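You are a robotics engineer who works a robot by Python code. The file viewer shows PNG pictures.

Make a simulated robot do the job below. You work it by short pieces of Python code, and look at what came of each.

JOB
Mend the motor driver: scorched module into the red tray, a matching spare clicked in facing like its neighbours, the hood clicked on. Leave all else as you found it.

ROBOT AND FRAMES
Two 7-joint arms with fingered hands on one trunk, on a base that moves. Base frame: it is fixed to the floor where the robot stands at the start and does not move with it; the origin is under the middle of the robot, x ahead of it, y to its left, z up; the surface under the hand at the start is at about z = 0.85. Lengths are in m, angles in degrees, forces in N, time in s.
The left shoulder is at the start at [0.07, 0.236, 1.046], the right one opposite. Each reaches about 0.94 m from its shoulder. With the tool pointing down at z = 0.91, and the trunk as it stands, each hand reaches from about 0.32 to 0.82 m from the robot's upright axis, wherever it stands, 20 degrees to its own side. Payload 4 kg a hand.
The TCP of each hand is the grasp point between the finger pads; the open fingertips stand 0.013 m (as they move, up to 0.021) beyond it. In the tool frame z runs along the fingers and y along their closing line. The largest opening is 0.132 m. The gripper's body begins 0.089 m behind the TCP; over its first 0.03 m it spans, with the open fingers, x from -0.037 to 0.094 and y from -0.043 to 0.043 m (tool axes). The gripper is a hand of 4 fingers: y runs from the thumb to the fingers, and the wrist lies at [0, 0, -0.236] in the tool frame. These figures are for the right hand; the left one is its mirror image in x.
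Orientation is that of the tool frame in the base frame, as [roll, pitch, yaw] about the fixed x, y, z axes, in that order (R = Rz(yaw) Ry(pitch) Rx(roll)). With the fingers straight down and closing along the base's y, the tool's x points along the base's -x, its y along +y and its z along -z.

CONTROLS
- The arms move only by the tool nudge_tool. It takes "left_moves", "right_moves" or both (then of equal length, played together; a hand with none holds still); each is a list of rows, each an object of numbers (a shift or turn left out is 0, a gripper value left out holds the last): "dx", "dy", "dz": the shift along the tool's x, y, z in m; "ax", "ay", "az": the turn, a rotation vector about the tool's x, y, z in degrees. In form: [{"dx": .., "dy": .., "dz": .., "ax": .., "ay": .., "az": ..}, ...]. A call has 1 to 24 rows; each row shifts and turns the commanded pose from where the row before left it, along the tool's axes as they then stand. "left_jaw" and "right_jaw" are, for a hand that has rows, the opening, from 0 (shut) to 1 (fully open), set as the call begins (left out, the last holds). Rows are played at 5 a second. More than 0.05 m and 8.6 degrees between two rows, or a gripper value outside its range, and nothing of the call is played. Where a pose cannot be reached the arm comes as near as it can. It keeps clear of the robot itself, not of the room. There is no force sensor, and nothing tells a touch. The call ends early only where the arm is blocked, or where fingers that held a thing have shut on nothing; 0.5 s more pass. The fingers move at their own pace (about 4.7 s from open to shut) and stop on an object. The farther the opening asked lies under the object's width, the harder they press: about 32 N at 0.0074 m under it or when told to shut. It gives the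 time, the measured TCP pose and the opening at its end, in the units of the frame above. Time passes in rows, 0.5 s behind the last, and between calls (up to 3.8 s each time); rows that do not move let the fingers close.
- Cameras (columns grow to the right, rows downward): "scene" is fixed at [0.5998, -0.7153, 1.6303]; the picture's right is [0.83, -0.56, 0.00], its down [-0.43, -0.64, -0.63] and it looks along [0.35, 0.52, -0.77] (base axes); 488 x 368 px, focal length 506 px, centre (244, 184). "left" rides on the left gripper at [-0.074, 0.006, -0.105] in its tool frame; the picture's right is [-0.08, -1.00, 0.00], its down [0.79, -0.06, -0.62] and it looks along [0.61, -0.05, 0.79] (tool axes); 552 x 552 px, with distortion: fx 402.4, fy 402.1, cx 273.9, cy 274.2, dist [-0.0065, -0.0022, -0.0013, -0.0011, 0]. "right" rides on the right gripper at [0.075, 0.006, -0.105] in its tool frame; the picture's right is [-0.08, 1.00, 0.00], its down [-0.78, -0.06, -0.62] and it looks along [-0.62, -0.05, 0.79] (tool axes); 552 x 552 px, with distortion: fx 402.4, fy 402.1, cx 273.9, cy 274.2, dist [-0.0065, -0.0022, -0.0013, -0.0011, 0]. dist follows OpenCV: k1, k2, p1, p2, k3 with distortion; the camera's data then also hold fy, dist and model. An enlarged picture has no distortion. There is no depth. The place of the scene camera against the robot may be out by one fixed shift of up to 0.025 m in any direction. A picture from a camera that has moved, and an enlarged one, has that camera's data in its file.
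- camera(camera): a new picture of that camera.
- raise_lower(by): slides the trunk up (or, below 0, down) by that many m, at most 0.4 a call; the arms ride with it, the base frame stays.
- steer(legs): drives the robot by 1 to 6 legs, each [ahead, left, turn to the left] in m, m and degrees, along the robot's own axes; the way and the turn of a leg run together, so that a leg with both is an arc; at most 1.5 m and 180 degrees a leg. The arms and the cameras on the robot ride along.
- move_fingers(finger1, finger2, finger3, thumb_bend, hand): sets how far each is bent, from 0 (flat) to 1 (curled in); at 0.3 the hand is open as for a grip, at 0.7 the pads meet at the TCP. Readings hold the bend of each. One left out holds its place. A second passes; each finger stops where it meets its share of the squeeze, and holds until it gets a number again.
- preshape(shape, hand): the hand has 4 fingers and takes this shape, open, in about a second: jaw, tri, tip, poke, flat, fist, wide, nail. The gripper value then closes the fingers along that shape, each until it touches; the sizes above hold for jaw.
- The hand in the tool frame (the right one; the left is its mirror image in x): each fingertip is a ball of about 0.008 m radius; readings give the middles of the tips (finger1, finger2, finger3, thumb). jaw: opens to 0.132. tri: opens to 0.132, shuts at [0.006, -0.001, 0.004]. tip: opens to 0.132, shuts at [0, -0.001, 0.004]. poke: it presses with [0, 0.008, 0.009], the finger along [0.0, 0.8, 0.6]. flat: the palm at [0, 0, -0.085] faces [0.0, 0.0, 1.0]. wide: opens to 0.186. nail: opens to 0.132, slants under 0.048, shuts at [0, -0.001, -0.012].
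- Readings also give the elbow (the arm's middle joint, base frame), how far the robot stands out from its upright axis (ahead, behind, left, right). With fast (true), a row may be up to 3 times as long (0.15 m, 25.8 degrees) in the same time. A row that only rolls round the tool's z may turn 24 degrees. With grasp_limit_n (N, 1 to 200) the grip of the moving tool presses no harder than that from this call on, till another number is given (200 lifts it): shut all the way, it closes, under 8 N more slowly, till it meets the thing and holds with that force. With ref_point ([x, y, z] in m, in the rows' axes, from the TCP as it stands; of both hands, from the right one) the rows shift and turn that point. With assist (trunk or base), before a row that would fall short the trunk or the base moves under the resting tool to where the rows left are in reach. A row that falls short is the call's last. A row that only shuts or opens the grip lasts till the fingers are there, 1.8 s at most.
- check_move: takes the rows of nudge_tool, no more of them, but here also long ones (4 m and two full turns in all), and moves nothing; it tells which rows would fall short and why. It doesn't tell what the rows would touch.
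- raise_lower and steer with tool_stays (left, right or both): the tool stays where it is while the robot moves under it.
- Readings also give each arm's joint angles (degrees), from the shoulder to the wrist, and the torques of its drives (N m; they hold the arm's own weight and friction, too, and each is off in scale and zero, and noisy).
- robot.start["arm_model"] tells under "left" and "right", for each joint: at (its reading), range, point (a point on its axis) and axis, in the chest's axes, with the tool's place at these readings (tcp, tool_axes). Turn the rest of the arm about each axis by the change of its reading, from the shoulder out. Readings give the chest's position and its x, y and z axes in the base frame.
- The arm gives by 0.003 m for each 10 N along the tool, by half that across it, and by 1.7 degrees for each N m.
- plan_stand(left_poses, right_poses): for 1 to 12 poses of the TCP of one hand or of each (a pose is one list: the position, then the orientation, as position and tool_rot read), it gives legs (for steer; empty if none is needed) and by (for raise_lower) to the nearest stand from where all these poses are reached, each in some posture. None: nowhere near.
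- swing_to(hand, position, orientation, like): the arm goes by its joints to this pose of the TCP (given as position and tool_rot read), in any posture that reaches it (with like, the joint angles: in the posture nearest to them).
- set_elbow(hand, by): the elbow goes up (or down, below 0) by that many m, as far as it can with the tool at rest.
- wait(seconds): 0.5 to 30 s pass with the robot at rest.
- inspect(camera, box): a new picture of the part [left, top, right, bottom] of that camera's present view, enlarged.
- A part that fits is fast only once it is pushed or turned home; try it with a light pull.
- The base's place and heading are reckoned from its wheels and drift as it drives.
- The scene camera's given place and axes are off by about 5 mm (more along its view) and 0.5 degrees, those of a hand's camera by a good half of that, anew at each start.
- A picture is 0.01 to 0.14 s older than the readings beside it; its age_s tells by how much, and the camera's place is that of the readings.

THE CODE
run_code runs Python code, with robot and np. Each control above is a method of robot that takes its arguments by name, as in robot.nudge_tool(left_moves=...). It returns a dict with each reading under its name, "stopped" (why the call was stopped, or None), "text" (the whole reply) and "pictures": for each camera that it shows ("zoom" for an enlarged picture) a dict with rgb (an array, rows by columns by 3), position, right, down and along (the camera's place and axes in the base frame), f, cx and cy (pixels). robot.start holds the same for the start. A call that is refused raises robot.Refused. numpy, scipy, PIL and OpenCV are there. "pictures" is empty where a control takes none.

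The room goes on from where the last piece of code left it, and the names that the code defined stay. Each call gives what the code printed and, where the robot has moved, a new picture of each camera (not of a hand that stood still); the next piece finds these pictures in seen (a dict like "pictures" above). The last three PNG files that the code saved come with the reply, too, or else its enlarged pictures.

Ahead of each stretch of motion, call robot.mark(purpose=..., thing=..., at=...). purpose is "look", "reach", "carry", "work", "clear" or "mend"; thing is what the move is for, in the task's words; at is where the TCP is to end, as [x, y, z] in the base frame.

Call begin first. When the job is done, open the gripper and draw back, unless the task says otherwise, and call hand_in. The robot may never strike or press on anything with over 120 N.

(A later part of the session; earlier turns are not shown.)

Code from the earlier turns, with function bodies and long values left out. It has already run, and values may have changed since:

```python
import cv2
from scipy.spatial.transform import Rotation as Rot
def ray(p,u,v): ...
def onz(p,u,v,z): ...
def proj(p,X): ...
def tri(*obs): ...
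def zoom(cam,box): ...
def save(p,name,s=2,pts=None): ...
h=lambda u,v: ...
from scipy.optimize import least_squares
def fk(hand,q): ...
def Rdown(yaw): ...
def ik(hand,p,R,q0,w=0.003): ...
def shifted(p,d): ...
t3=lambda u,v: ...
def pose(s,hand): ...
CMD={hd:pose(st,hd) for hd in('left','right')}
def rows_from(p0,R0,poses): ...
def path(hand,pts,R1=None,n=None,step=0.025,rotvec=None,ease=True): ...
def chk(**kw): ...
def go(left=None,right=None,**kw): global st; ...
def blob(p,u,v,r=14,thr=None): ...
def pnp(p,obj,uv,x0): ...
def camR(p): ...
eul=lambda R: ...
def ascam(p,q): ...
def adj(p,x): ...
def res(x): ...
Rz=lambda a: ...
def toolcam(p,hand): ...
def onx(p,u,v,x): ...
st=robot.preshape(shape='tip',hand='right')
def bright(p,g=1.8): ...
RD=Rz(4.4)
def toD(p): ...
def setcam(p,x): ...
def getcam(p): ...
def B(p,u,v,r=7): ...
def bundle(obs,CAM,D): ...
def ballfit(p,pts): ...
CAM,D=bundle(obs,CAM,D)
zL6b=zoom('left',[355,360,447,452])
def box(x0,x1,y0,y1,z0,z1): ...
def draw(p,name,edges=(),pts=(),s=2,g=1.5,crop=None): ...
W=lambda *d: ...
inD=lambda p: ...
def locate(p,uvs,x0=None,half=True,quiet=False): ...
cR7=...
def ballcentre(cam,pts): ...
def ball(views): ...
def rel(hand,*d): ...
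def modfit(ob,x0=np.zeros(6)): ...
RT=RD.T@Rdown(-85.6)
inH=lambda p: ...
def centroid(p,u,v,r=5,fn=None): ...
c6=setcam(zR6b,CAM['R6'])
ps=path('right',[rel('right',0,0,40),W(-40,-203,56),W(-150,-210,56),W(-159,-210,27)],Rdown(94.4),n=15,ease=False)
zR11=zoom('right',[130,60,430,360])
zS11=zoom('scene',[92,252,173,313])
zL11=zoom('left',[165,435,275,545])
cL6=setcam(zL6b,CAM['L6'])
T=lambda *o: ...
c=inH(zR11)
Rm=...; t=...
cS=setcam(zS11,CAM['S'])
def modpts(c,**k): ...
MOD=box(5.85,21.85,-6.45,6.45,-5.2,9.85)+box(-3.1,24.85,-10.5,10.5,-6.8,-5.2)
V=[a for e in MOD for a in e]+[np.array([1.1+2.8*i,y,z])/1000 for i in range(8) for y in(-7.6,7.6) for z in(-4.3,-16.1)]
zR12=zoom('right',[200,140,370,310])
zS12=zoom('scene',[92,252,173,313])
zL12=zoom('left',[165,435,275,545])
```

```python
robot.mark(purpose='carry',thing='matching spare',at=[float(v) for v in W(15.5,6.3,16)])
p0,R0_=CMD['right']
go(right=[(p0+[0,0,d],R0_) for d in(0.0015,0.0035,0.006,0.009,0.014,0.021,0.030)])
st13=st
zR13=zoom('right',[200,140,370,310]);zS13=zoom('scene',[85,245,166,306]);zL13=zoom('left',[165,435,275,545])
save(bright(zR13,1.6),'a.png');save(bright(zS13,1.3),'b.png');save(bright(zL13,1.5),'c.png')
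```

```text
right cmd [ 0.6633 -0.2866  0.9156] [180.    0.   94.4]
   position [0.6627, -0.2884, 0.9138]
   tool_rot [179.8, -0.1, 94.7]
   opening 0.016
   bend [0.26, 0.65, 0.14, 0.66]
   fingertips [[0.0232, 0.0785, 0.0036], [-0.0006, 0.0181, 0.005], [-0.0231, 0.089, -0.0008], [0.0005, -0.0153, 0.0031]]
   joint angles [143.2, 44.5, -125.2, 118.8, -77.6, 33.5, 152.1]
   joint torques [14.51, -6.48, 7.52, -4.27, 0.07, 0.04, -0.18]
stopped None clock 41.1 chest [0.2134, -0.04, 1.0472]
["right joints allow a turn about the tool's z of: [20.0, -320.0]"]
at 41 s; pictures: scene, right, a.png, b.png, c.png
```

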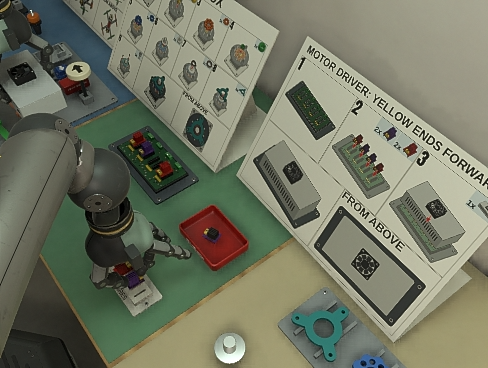

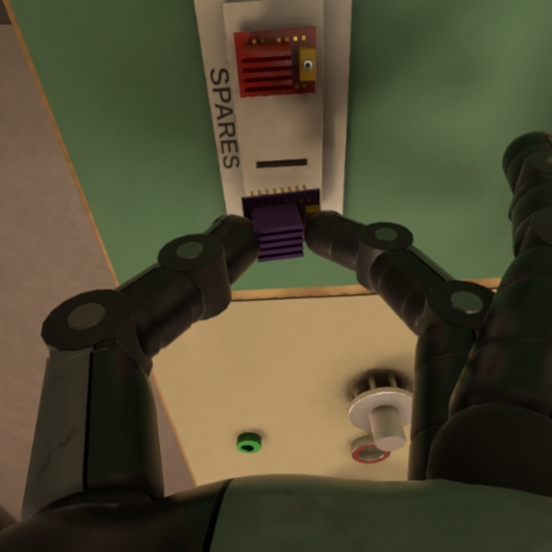

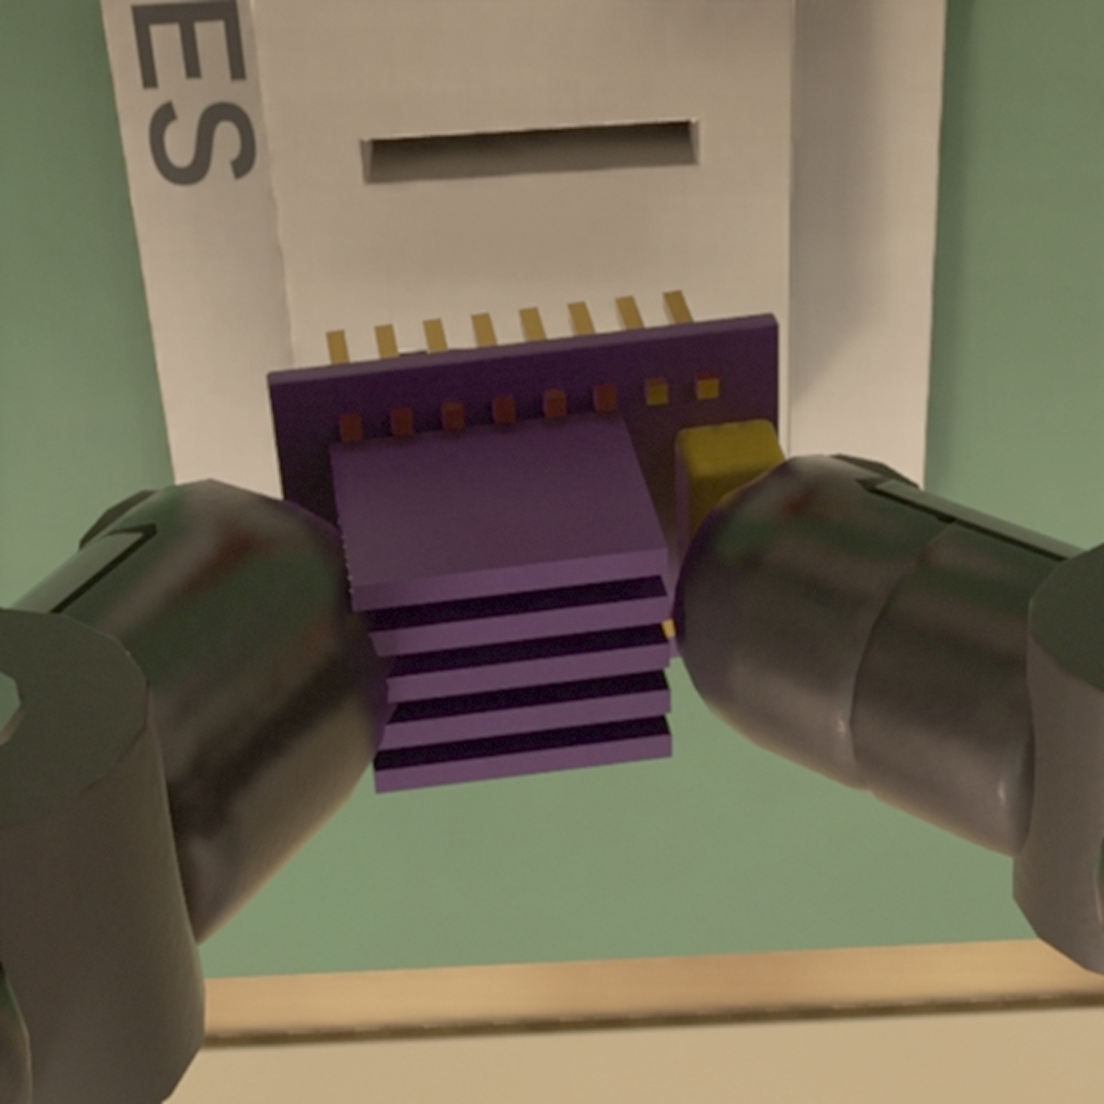

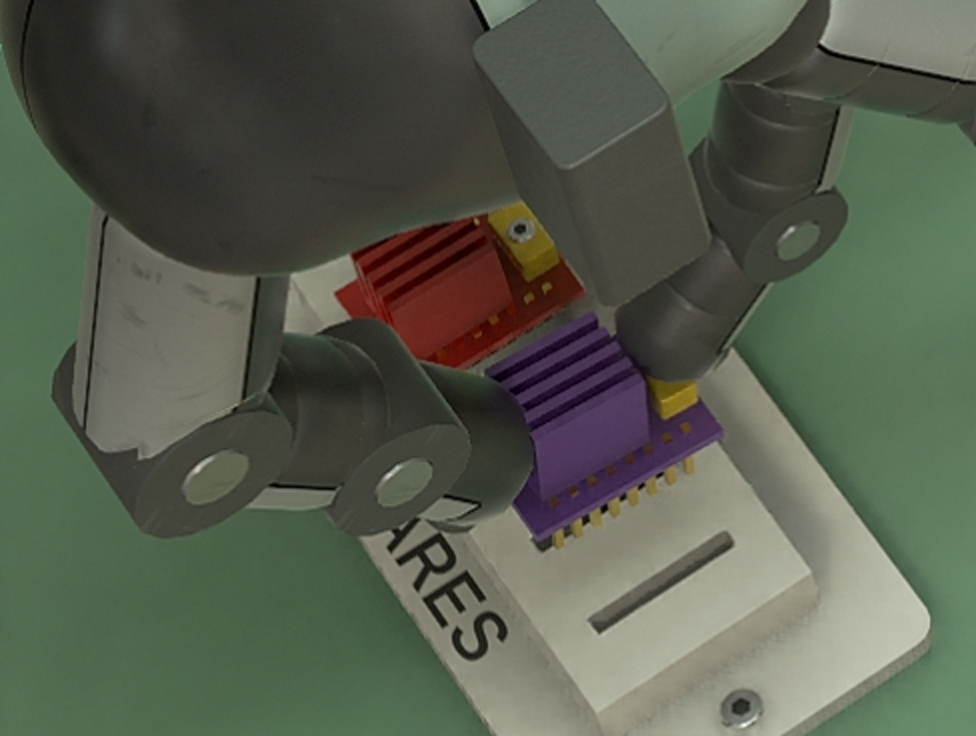

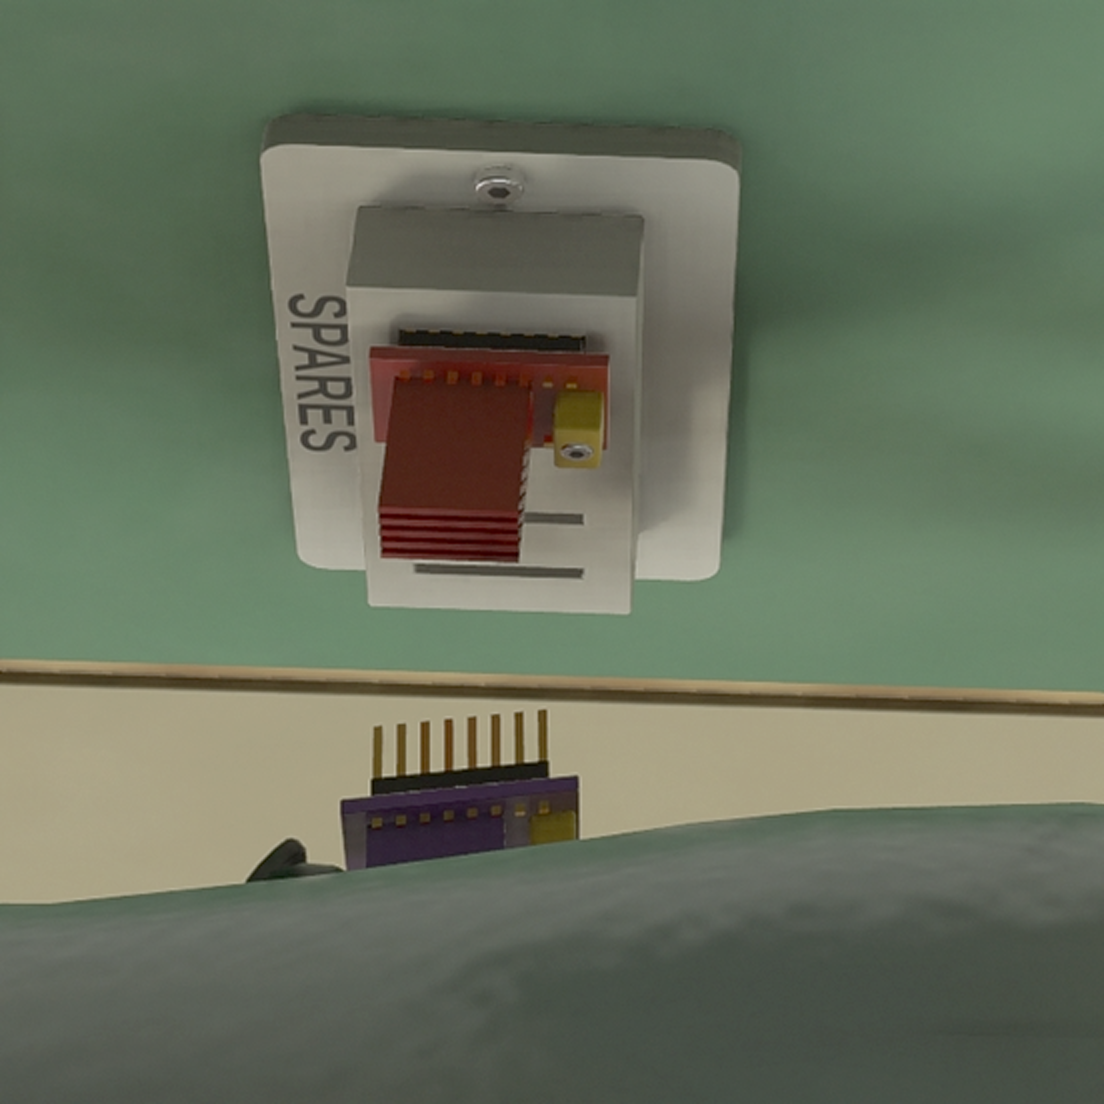

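```python
c=inH(zR13)
tH,RH=modfit(modpts(c,pcbFm=(777,324),pcbBm=(270,384),hsFm=(666,546),hsBm=(353,584),hsFp=(672,755),hsBp=(376,792),pad1m=(707,389),pad8m=(351,431),pin1m=(673,295),pin8m=(336,334)),np.r_[-.014,0,-.012,0,0,0])
for i in(1,3):print(i,'tip in module frame',np.round(1000*RH.T@(RT@np.array(st['right_fingertips'][i])-tH),2))
Rgoal=RD@RH.T@RD.T@Rdown(-85.6)
tcp_seat=-1000*RH.T@tH;print('true TCP when seated',tcp_seat,eul(Rgoal))
off=np.array([3.1,6.3,3.9]);hov=tcp_seat+off+[0,0,14]
def path2(hand,pts,R1,turn,n,tend=1.0):
    ps=path(hand,pts,n=n);R0_=CMD[hand][1]
    rest=Rot.from_matrix((Rz(turn)@R0_).T@R1).as_rotvec()
    out=[]
    for i,(p,_) in enumerate(ps):
        s=min(1,(i+1)/n/tend);out.append((p,Rz(turn*s)@R0_@Rot.from_rotvec(rest*s).as_matrix()))
    return out
ps=path2('right',[W(-155,-205,65),W(-60,-90,75),W(hov[0],hov[1],72),W(hov[0],hov[1],52)],Rgoal,180,22)
ps+=[(W(hov[0],hov[1],40),Rgoal),(W(*hov),Rgoal)]
print(hov,[inD(p) for p,_ in ps][::3]);chk(right=ps)
```

```text
module t [-13.05   0.17 -12.74] rpy [ 0.1  -7.03  0.28] rms 0.52 max 1.23
1 tip in module frame [-4.06  0.47  8.3 ]
3 tip in module frame [29.32 -0.8   6.09]
true TCP when seated [14.5149 -0.2176 11.0439] [172.9658  -0.1325 -85.8793]
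[17.6149  6.0824 28.9439] [array([-159.24, -208.44,   42.92]), array([-149.69, -198.14,   59.91]), array([-123.44, -166.76,   67.92]), array([ -85.21, -120.45,   72.03]), array([-43.5 , -69.47,  73.84]), array([ -8.92, -26.77,  72.75]), array([12.76,  0.07, 67.82]), array([17.61,  6.08, 52.  ])]
every row is in reach
right fingertips at the last pose, as now bent (base frame): [[0.747, -0.088, 0.912], [0.806, -0.061, 0.904], [0.733, -0.043, 0.918], [0.838, -0.058, 0.902]]
at 41 s; pictures: scene
```

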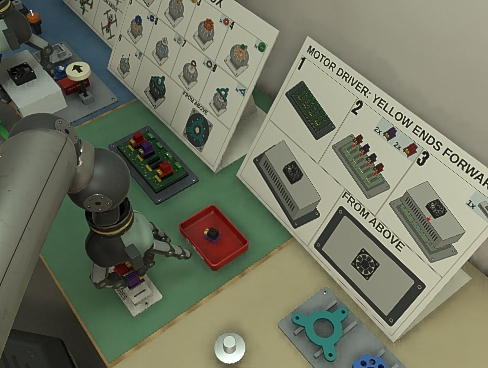

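```python
go(right=ps)
def look3():
    a=zoom('right',[170,85,400,315]);b=zoom('scene',[115,125,196,186]);c=zoom('left',[325,335,445,455]);d=zoom('right',[130,90,430,390])
    save(bright(a,1.7),'a.png');save(bright(b,1.6),'b.png');save(bright(c,1.7),'c.png');return a,b,c,d
st14=st;zR14,zS14,zL14,zW14=look3()
```

```text
right cmd [ 0.8242 -0.0582  0.9071] [172.9658  -0.1325 -85.8793]
   position [0.8234, -0.0599, 0.9054]
   tool_rot [173.1, -0.3, -85.7]
   opening 0.016
   bend [0.26, 0.65, 0.14, 0.66]
   fingertips [[0.0232, 0.0785, 0.0036], [-0.0006, 0.0181, 0.005], [-0.0231, 0.089, -0.0008], [0.0005, -0.0153, 0.0031]]
   joint angles [129.0, -10.3, -144.2, 60.9, -55.9, 67.7, -24.9]
   joint torques [21.93, 5.06, 2.65, -6.37, 0.0, 0.06, -0.1]
stopped None clock 46.5 chest [0.2147, -0.0393, 1.0452]
["right joints allow a turn about the tool's z of: [220.0, -150.0]"]
at 46 s; pictures: scene, right, a.png, b.png, c.png
```

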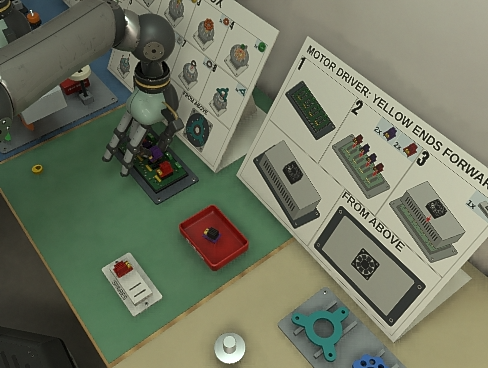

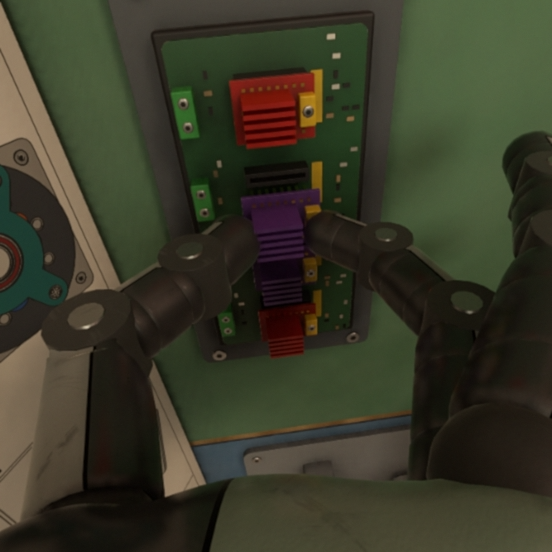

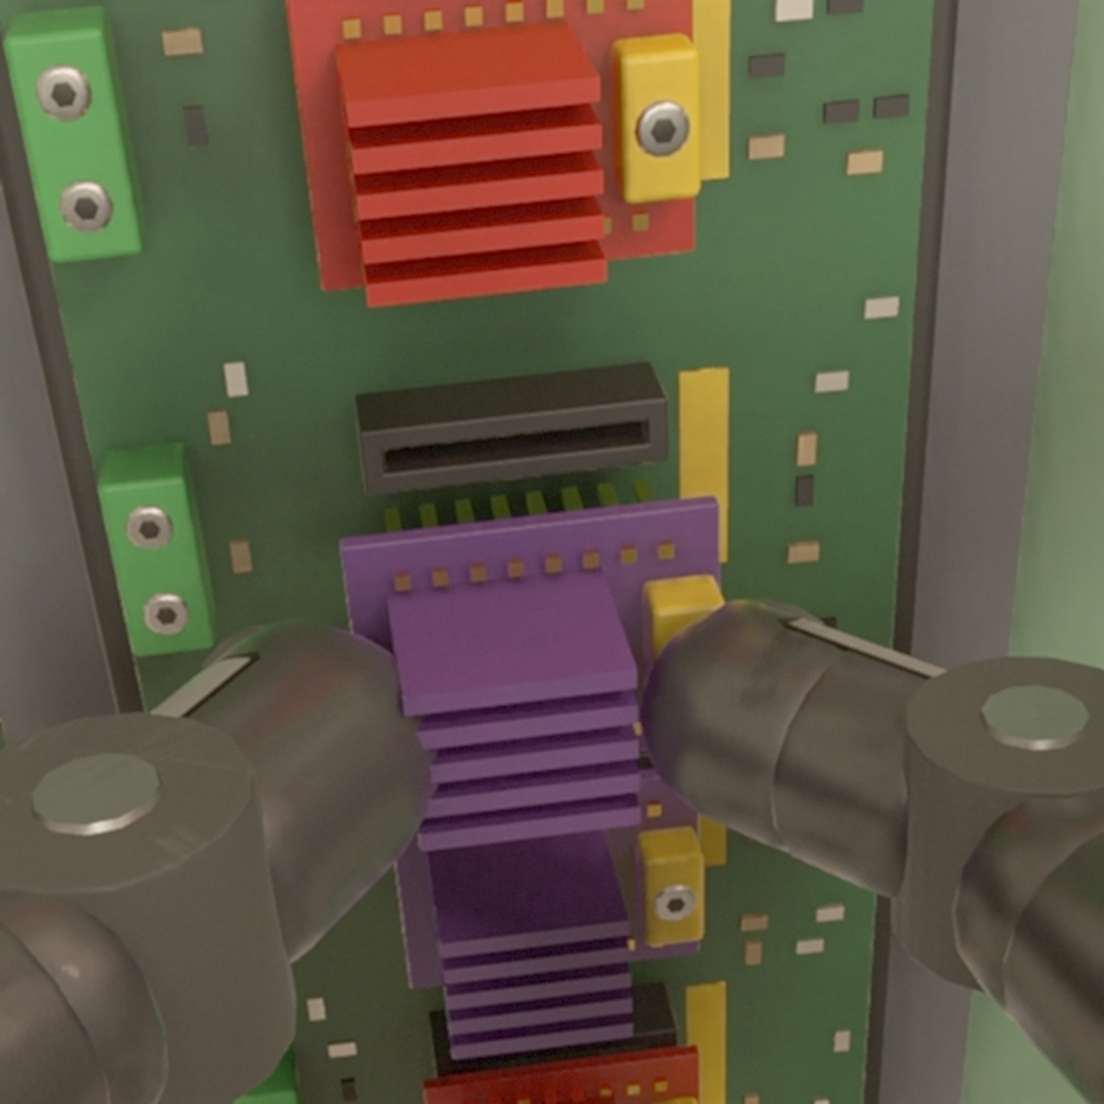

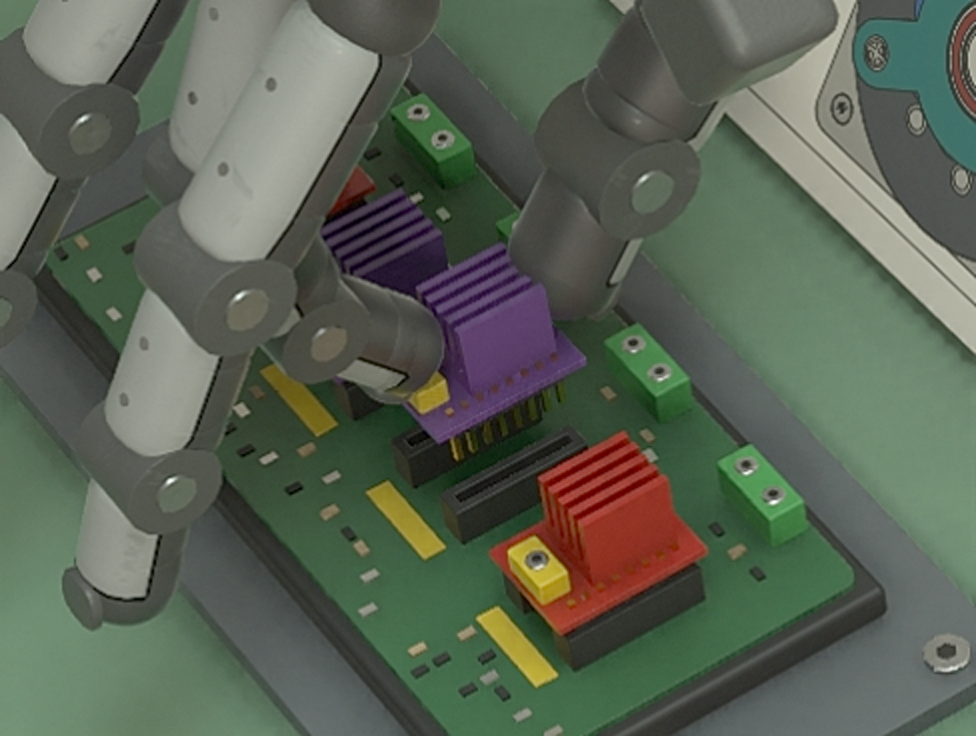

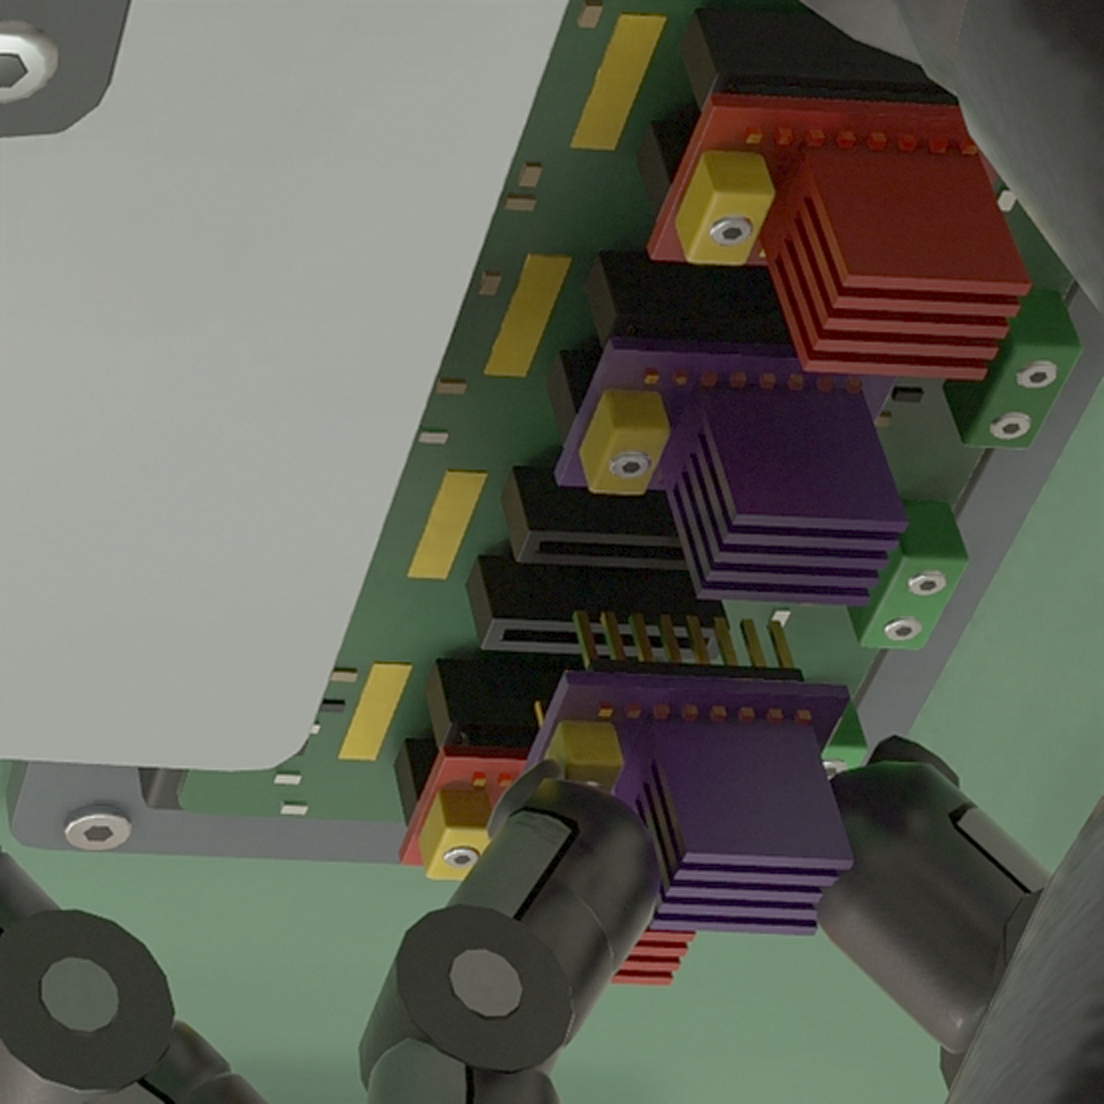

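```python
def locate2(items,x0=None):
    if x0 is None:x0=getcam(toD(items[0][0]))
    f=lambda x:np.concatenate([(proj(setcam(p,x),D[n])-np.array(h(*uv) if hf else uv)) for p,uvs,hf in items for n,uv in uvs.items()])
    s=least_squares(f,x0,x_scale=1e-3);print('rms',round(float(np.sqrt(np.mean(s.fun**2))),2));return s.x
xR=locate2([(zR14,dict(p4=(663,129),p2=(675,904),t4b=(63,93),t4a=(86,207),t3b=(149,528),t3a=(166,614)),True),(seen['right'],dict(sC=(219,356.5),sD=(353,337.5),p1=(311.5,327.5)),False)])
cR14=setcam(zR14,xR)
cL14=locate(zL14,dict(p1=(731,232),p2=(630,466),p4=(460,858),sA=(98,833),t2a=(1037,375),t2b=(1011,427),t3a=(927,583),t3b=(903,630)))
cS14=setcam(zS14,CAM['S'])
oR=modpts(cR14,pcbFm=(719,503),pcbBm=(342,548),hsFm=(636,668),hsBm=(403,696),hsFp=(640,823),hsBp=(420,849),pad1m=(666,552),pad8m=(402,583),pin1m=(641,483),pin8m=(391,511))
oL=modpts(cL14,lowFp=(565,671),lowBp=(845,686),hsFp=(683,853),hsBp=(853,863),hsBm=(815,934),pad1p=(606,713),pad8p=(804,718),pin1p=(577,613),pin8p=(775,623))
oS=modpts(cS14,pcbFm=(440,441),pcbBm=(585,356),pad1m=(449,411),hsBm=(543,281),hsBp=(502,244),hsFp=(416,291))
t,Rm=modfit(oR+oL+oS);modfit(oR+oL);modfit(oR);modfit(oL+oS)
print('pins centre',1000*(t+Rm@np.array([.0109,0,-.0161])))
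print('slot',[np.round(1000*onz(cR14,*h(*a),-.0093),2) for a in[(383,447),(648,420),(649,442),(386,470)]])
print('slot L',[np.round(1000*onz(cL14,*h(*a),-.0093),2) for a in[(541,541),(535,553),(506,630),(501,642)]])
print(T((cR14,(648,420)),(cL14,(501,642))),T((cR14,(649,442)),(cL14,(506,630))))
```

```text
rms 0.26
locate rms 0.24 8
module t [ 0.97  0.79 14.14] rpy [-0.5  -0.1   0.12] rms 1.18 max 3.39
module t [ 0.96  0.83 14.16] rpy [-0.35 -0.01 -0.01] rms 1.07 max 3.19
module t [ 0.98  0.78 14.32] rpy [0.12 0.31 0.09] rms 0.36 max 0.86
module t [ 1.09  0.42 13.92] rpy [-2.14 -1.    0.75] rms 1.17 max 2.58
pins centre [11.899   0.6693 -1.9352]
slot [array([21.56, -8.89, -9.3 ]), array([-0.08, -8.62, -9.3 ]), array([-0.13, -6.7 , -9.3 ]), array([21.53, -6.89, -9.3 ])]
slot L [array([-0.14,  8.85, -9.3 ]), array([-0.24,  6.82, -9.3 ]), array([ 0.06, -6.5 , -9.3 ]), array([ 0.06, -8.63, -9.3 ])]
[-0.02 -8.61 -9.27] [-0.02 -6.63 -9.36]
at 46 s; pictures: none, as the robot has not moved
```

```python
tM,RM=modfit(oR+oL)
Rc=camR(cR14);m_in_cam=(Rc.T@(tM-cR14['position']),Rc.T@RM)
def hexfind(p,uv,rad):
    # dark hex socket in a bright head: matched filter near uv, then centroid
    g=p['rgb'].astype(np.float32);g=g.min(2)
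    R_=int(np.ceil(rad))+1;yy,xx=np.mgrid[-R_:R_+1,-R_:R_+1];rr=np.hypot(xx,yy/0.85)
    a=((rr>0.55*rad)&(rr<0.9*rad)).astype(np.float32);b=(rr<0.35*rad).astype(np.float32)
    S=cv2.filter2D(g,-1,a/a.sum()-b/b.sum());u0,v0=int(round(uv[0])),int(round(uv[1]));w=int(2*rad)
    v1,u1=max(0,v0-w),max(0,u0-w);sub=S[v1:v0+w+1,u1:u0+w+1];j,i=np.unravel_index(sub.argmax(),sub.shape)
    return blob(p,u1+i,v1+j,r=int(round(rad*0.85)))[:2]
def autoloc(pics,names,x0):
    items=[]
    for p in pics:
        c=setcam(p,x0);d={}
        for n in names:
            uv=proj(c,D[n]);rad=(0.0033 if n[0]=='s' else 0.0018)*p['f']/((D[n]-c['position'])@c['along'])
            if min(uv)>3*rad and max(uv)<552-3*rad:
                try:d[n]=hexfind(p,uv,rad)
                except Exception as e:pass
        items.append((p,d))
    f=lambda x:np.concatenate([(proj(setcam(p,x),D[n])-np.array(uv)) for p,d in items for n,uv in d.items()])
    s=least_squares(f,x0,x_scale=1e-3,loss='soft_l1',f_scale=0.3);s=least_squares(f,s.x,x_scale=1e-3,loss='cauchy',f_scale=0.4)
    print('res',dict(zip([n+str(i) for i,(p,d) in enumerate(items) for n in d],np.round(np.linalg.norm(s.fun.reshape(-1,2),axis=1),1).tolist())));return s.x
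SLOT=box(0,21.5,-8.75,-6.7,-9.3,-9.3)+box(0,21.5,6.7,8.75,-9.3,-9.3)
xL=getcam(cL14)
def track(shift):
    global xR,xL,zs
    zs=[zoom('right',[170,85,400,315]),zoom('scene',[115,125,196,186]),zoom('left',[325,335,445,455]),zoom('right',[130,90,430,390])]
    x0=xR.copy();x0[:3]+=np.array(shift)/1000
    xR=autoloc([zs[0],zs[3]],['p1','p2','p4','t4a','t4b','t3a','t3b','t1a','t1b','sC','sD'],x0)
    xL=autoloc([zs[2]],['p1','p2','p4','sA','t2a','t2b','t3a','t3b'],xL)
    c=setcam(zs[0],xR);Rc=camR(c);t=c['position']+Rc@m_in_cam[0];R=Rc@m_in_cam[1]
    print('module (if unmoved in hand)',np.round(1000*t,2),np.round(eul(R),2),'pins centre',np.round(1000*(t+R@np.array([.0109,0,-.0161])),2))
    P=[t+R@v for v in V]
    draw(c,'a.png',pts=P,g=1.8,s=4,crop=[120,160,420,460]);draw(setcam(zs[1],CAM['S']),'b.png',g=1.7,s=5,crop=[150,100,370,320]);draw(setcam(zs[2],xL),'c.png',pts=P,g=2,s=4,crop=[200,170,490,470])
    return t,R
d=(-1.1,-0.7,-5.0)
go(right=path('right',[rel('right',*d)],n=2));track(d);
```

```text
module t [ 0.96  0.83 14.16] rpy [-0.35 -0.01 -0.01] rms 1.07 max 3.19
right cmd [ 0.8232 -0.059   0.9021] [172.9658  -0.1325 -85.8793]
   position [0.8216, -0.06, 0.9023]
   tool_rot [173.1, -0.2, -85.7]
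   opening 0.016
   bend [0.26, 0.65, 0.14, 0.66]
   fingertips [[0.0232, 0.0785, 0.0036], [-0.0006, 0.0181, 0.005], [-0.0231, 0.089, -0.0008], [0.0005, -0.0153, 0.0031]]
   joint angles [128.9, -9.7, -143.6, 61.7, -56.0, 66.8, -24.6]
   joint torques [21.77, 4.32, 2.32, -6.81, 0.06, 0.25, -0.17]
stopped None clock 48.0 chest [0.2148, -0.0394, 1.0452]
["right joints allow a turn about the tool's z of: [220.0, -150.0]"]
res {'p20': 0.2, 'p40': 2.1, 't3a0': 0.2, 't3b0': 0.1, 'p11': 0.1, 'p21': 0.1, 'p41': 1.7, 't4a1': 0.4, 't4b1': 0.2, 't3a1': 0.3, 't3b1': 0.2, 't1a1': 0.3, 't1b1': 0.1, 'sC1': 0.0, 'sD1': 0.2}
res {'p10': 0.0, 'p20': 0.1, 'p40': 20.9, 'sA0': 0.0, 't2a0': 0.1, 't2b0': 0.3, 't3a0': 0.1, 't3b0': 0.1}
module (if unmoved in hand) [-0.47 -0.23 10.46] [-0.21 -0.12 -0.05] pins centre [10.47 -0.29 -5.62]
at 48 s; pictures: scene, right, a.png, b.png, c.png
```

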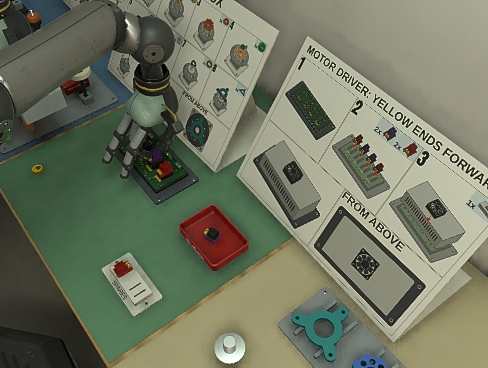

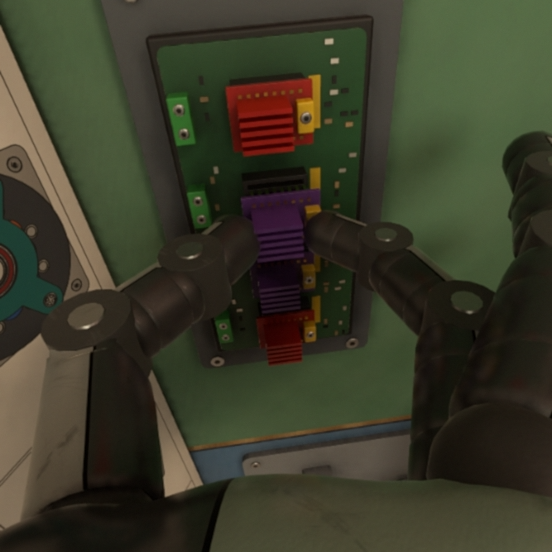

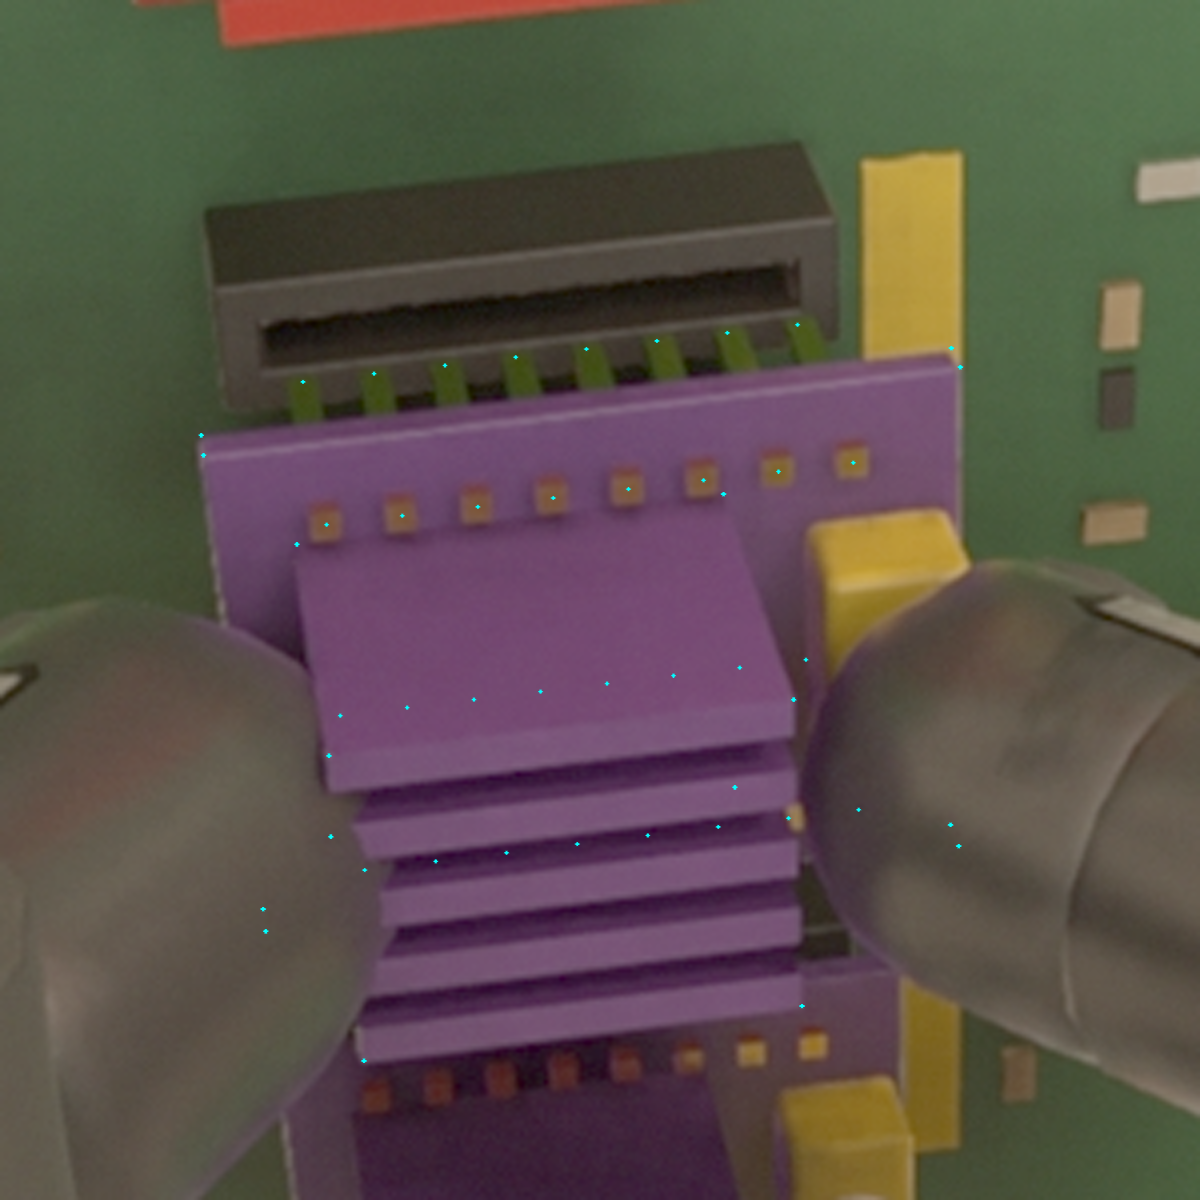

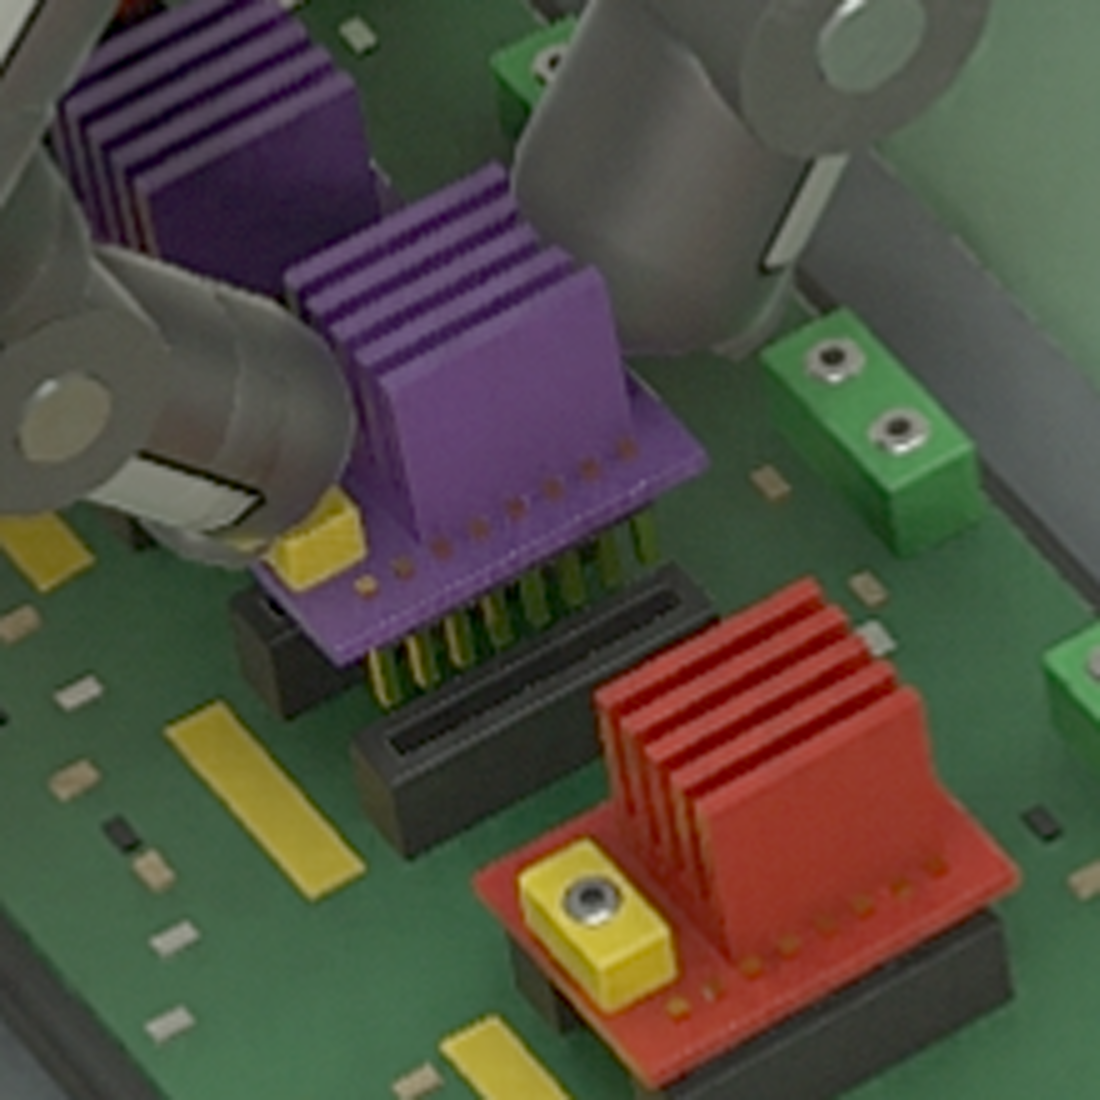

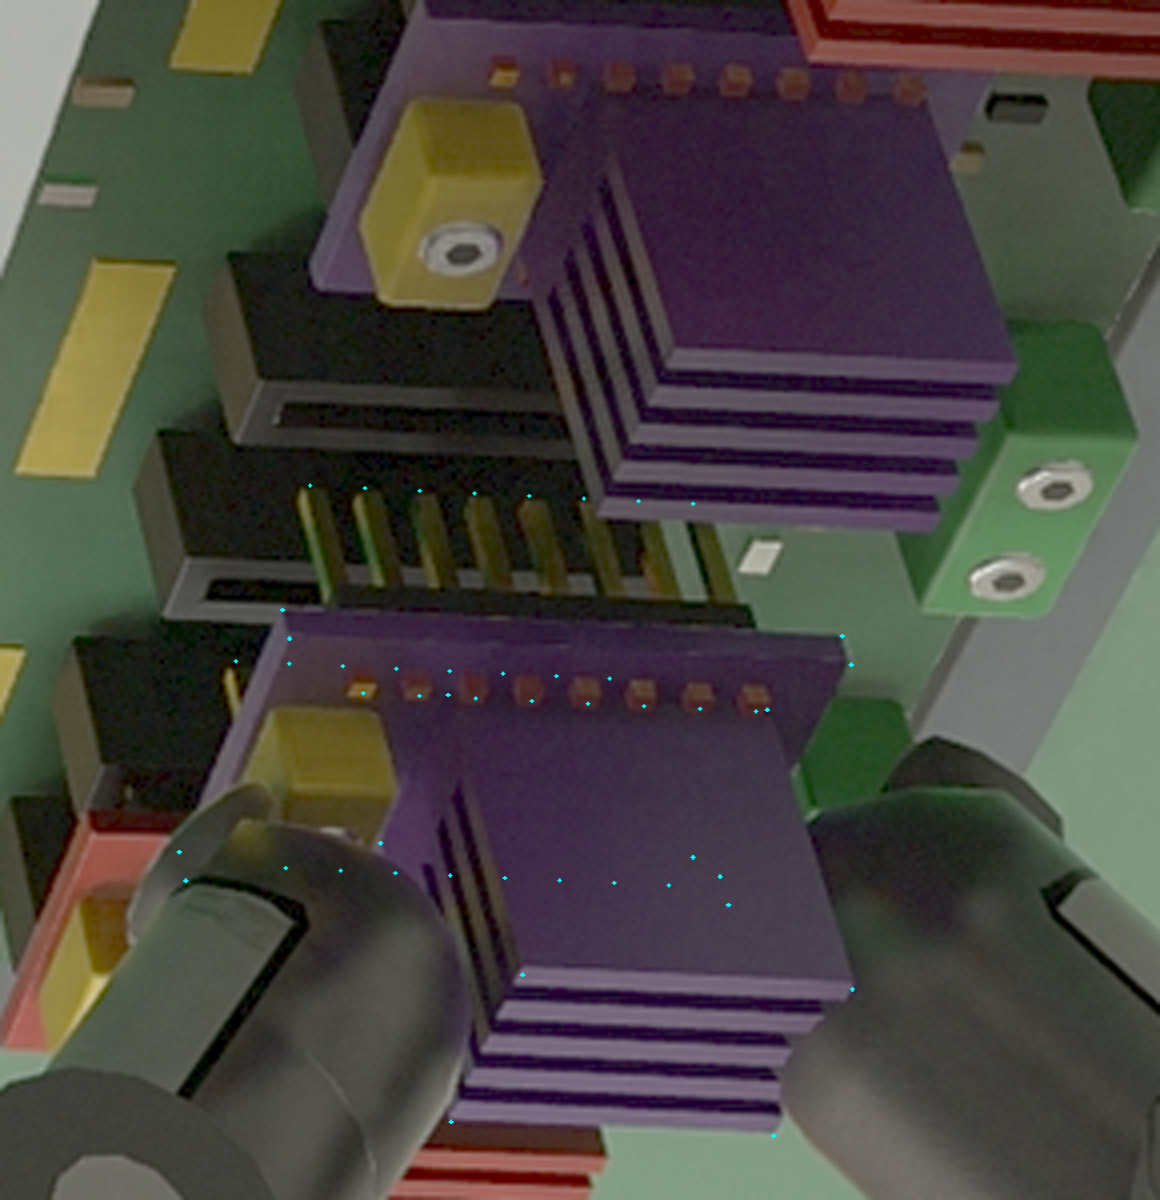

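```python
d=(0.25,0.3,-3.2)
go(right=path('right',[rel('right',*d)],n=2));track(d);
```

```text
right cmd [ 0.8234 -0.0587  0.8989] [172.9658  -0.1325 -85.8793]
   position [0.8212, -0.0597, 0.8995]
   tool_rot [173.3, -0.1, -85.6]
   opening 0.016
   bend [0.26, 0.65, 0.14, 0.66]
   fingertips [[0.0232, 0.0785, 0.0036], [-0.0006, 0.0181, 0.005], [-0.0231, 0.089, -0.0008], [0.0005, -0.0153, 0.0031]]
   joint angles [128.6, -9.5, -143.2, 62.2, -56.0, 66.0, -24.3]
   joint torques [21.53, 4.06, 2.8, -6.33, 0.02, 0.11, -0.11]
stopped None clock 48.7 chest [0.2148, -0.0394, 1.0452]
["right joints allow a turn about the tool's z of: [220.0, -150.0]"]
res {'p20': 0.1, 'p40': 2.3, 't3a0': 0.2, 't3b0': 0.4, 'p11': 0.2, 'p21': 0.2, 'p41': 2.0, 't4a1': 0.2, 't4b1': 0.2, 't3a1': 0.2, 't3b1': 0.1, 't1a1': 0.3, 't1b1': 0.2, 'sC1': 0.1, 'sD1': 0.1}
res {'p10': 0.1, 'p20': 0.1, 'p40': 13.8, 'sA0': 0.0, 't2a0': 0.1, 't2b0': 0.1, 't3a0': 0.1, 't3b0': 0.2}
module (if unmoved in hand) [-1.26  0.19  7.14] [-0.17 -0.16 -0.02] pins centre [ 9.68  0.14 -8.93]
at 49 s; pictures: scene, right, a.png, b.png, c.png
```

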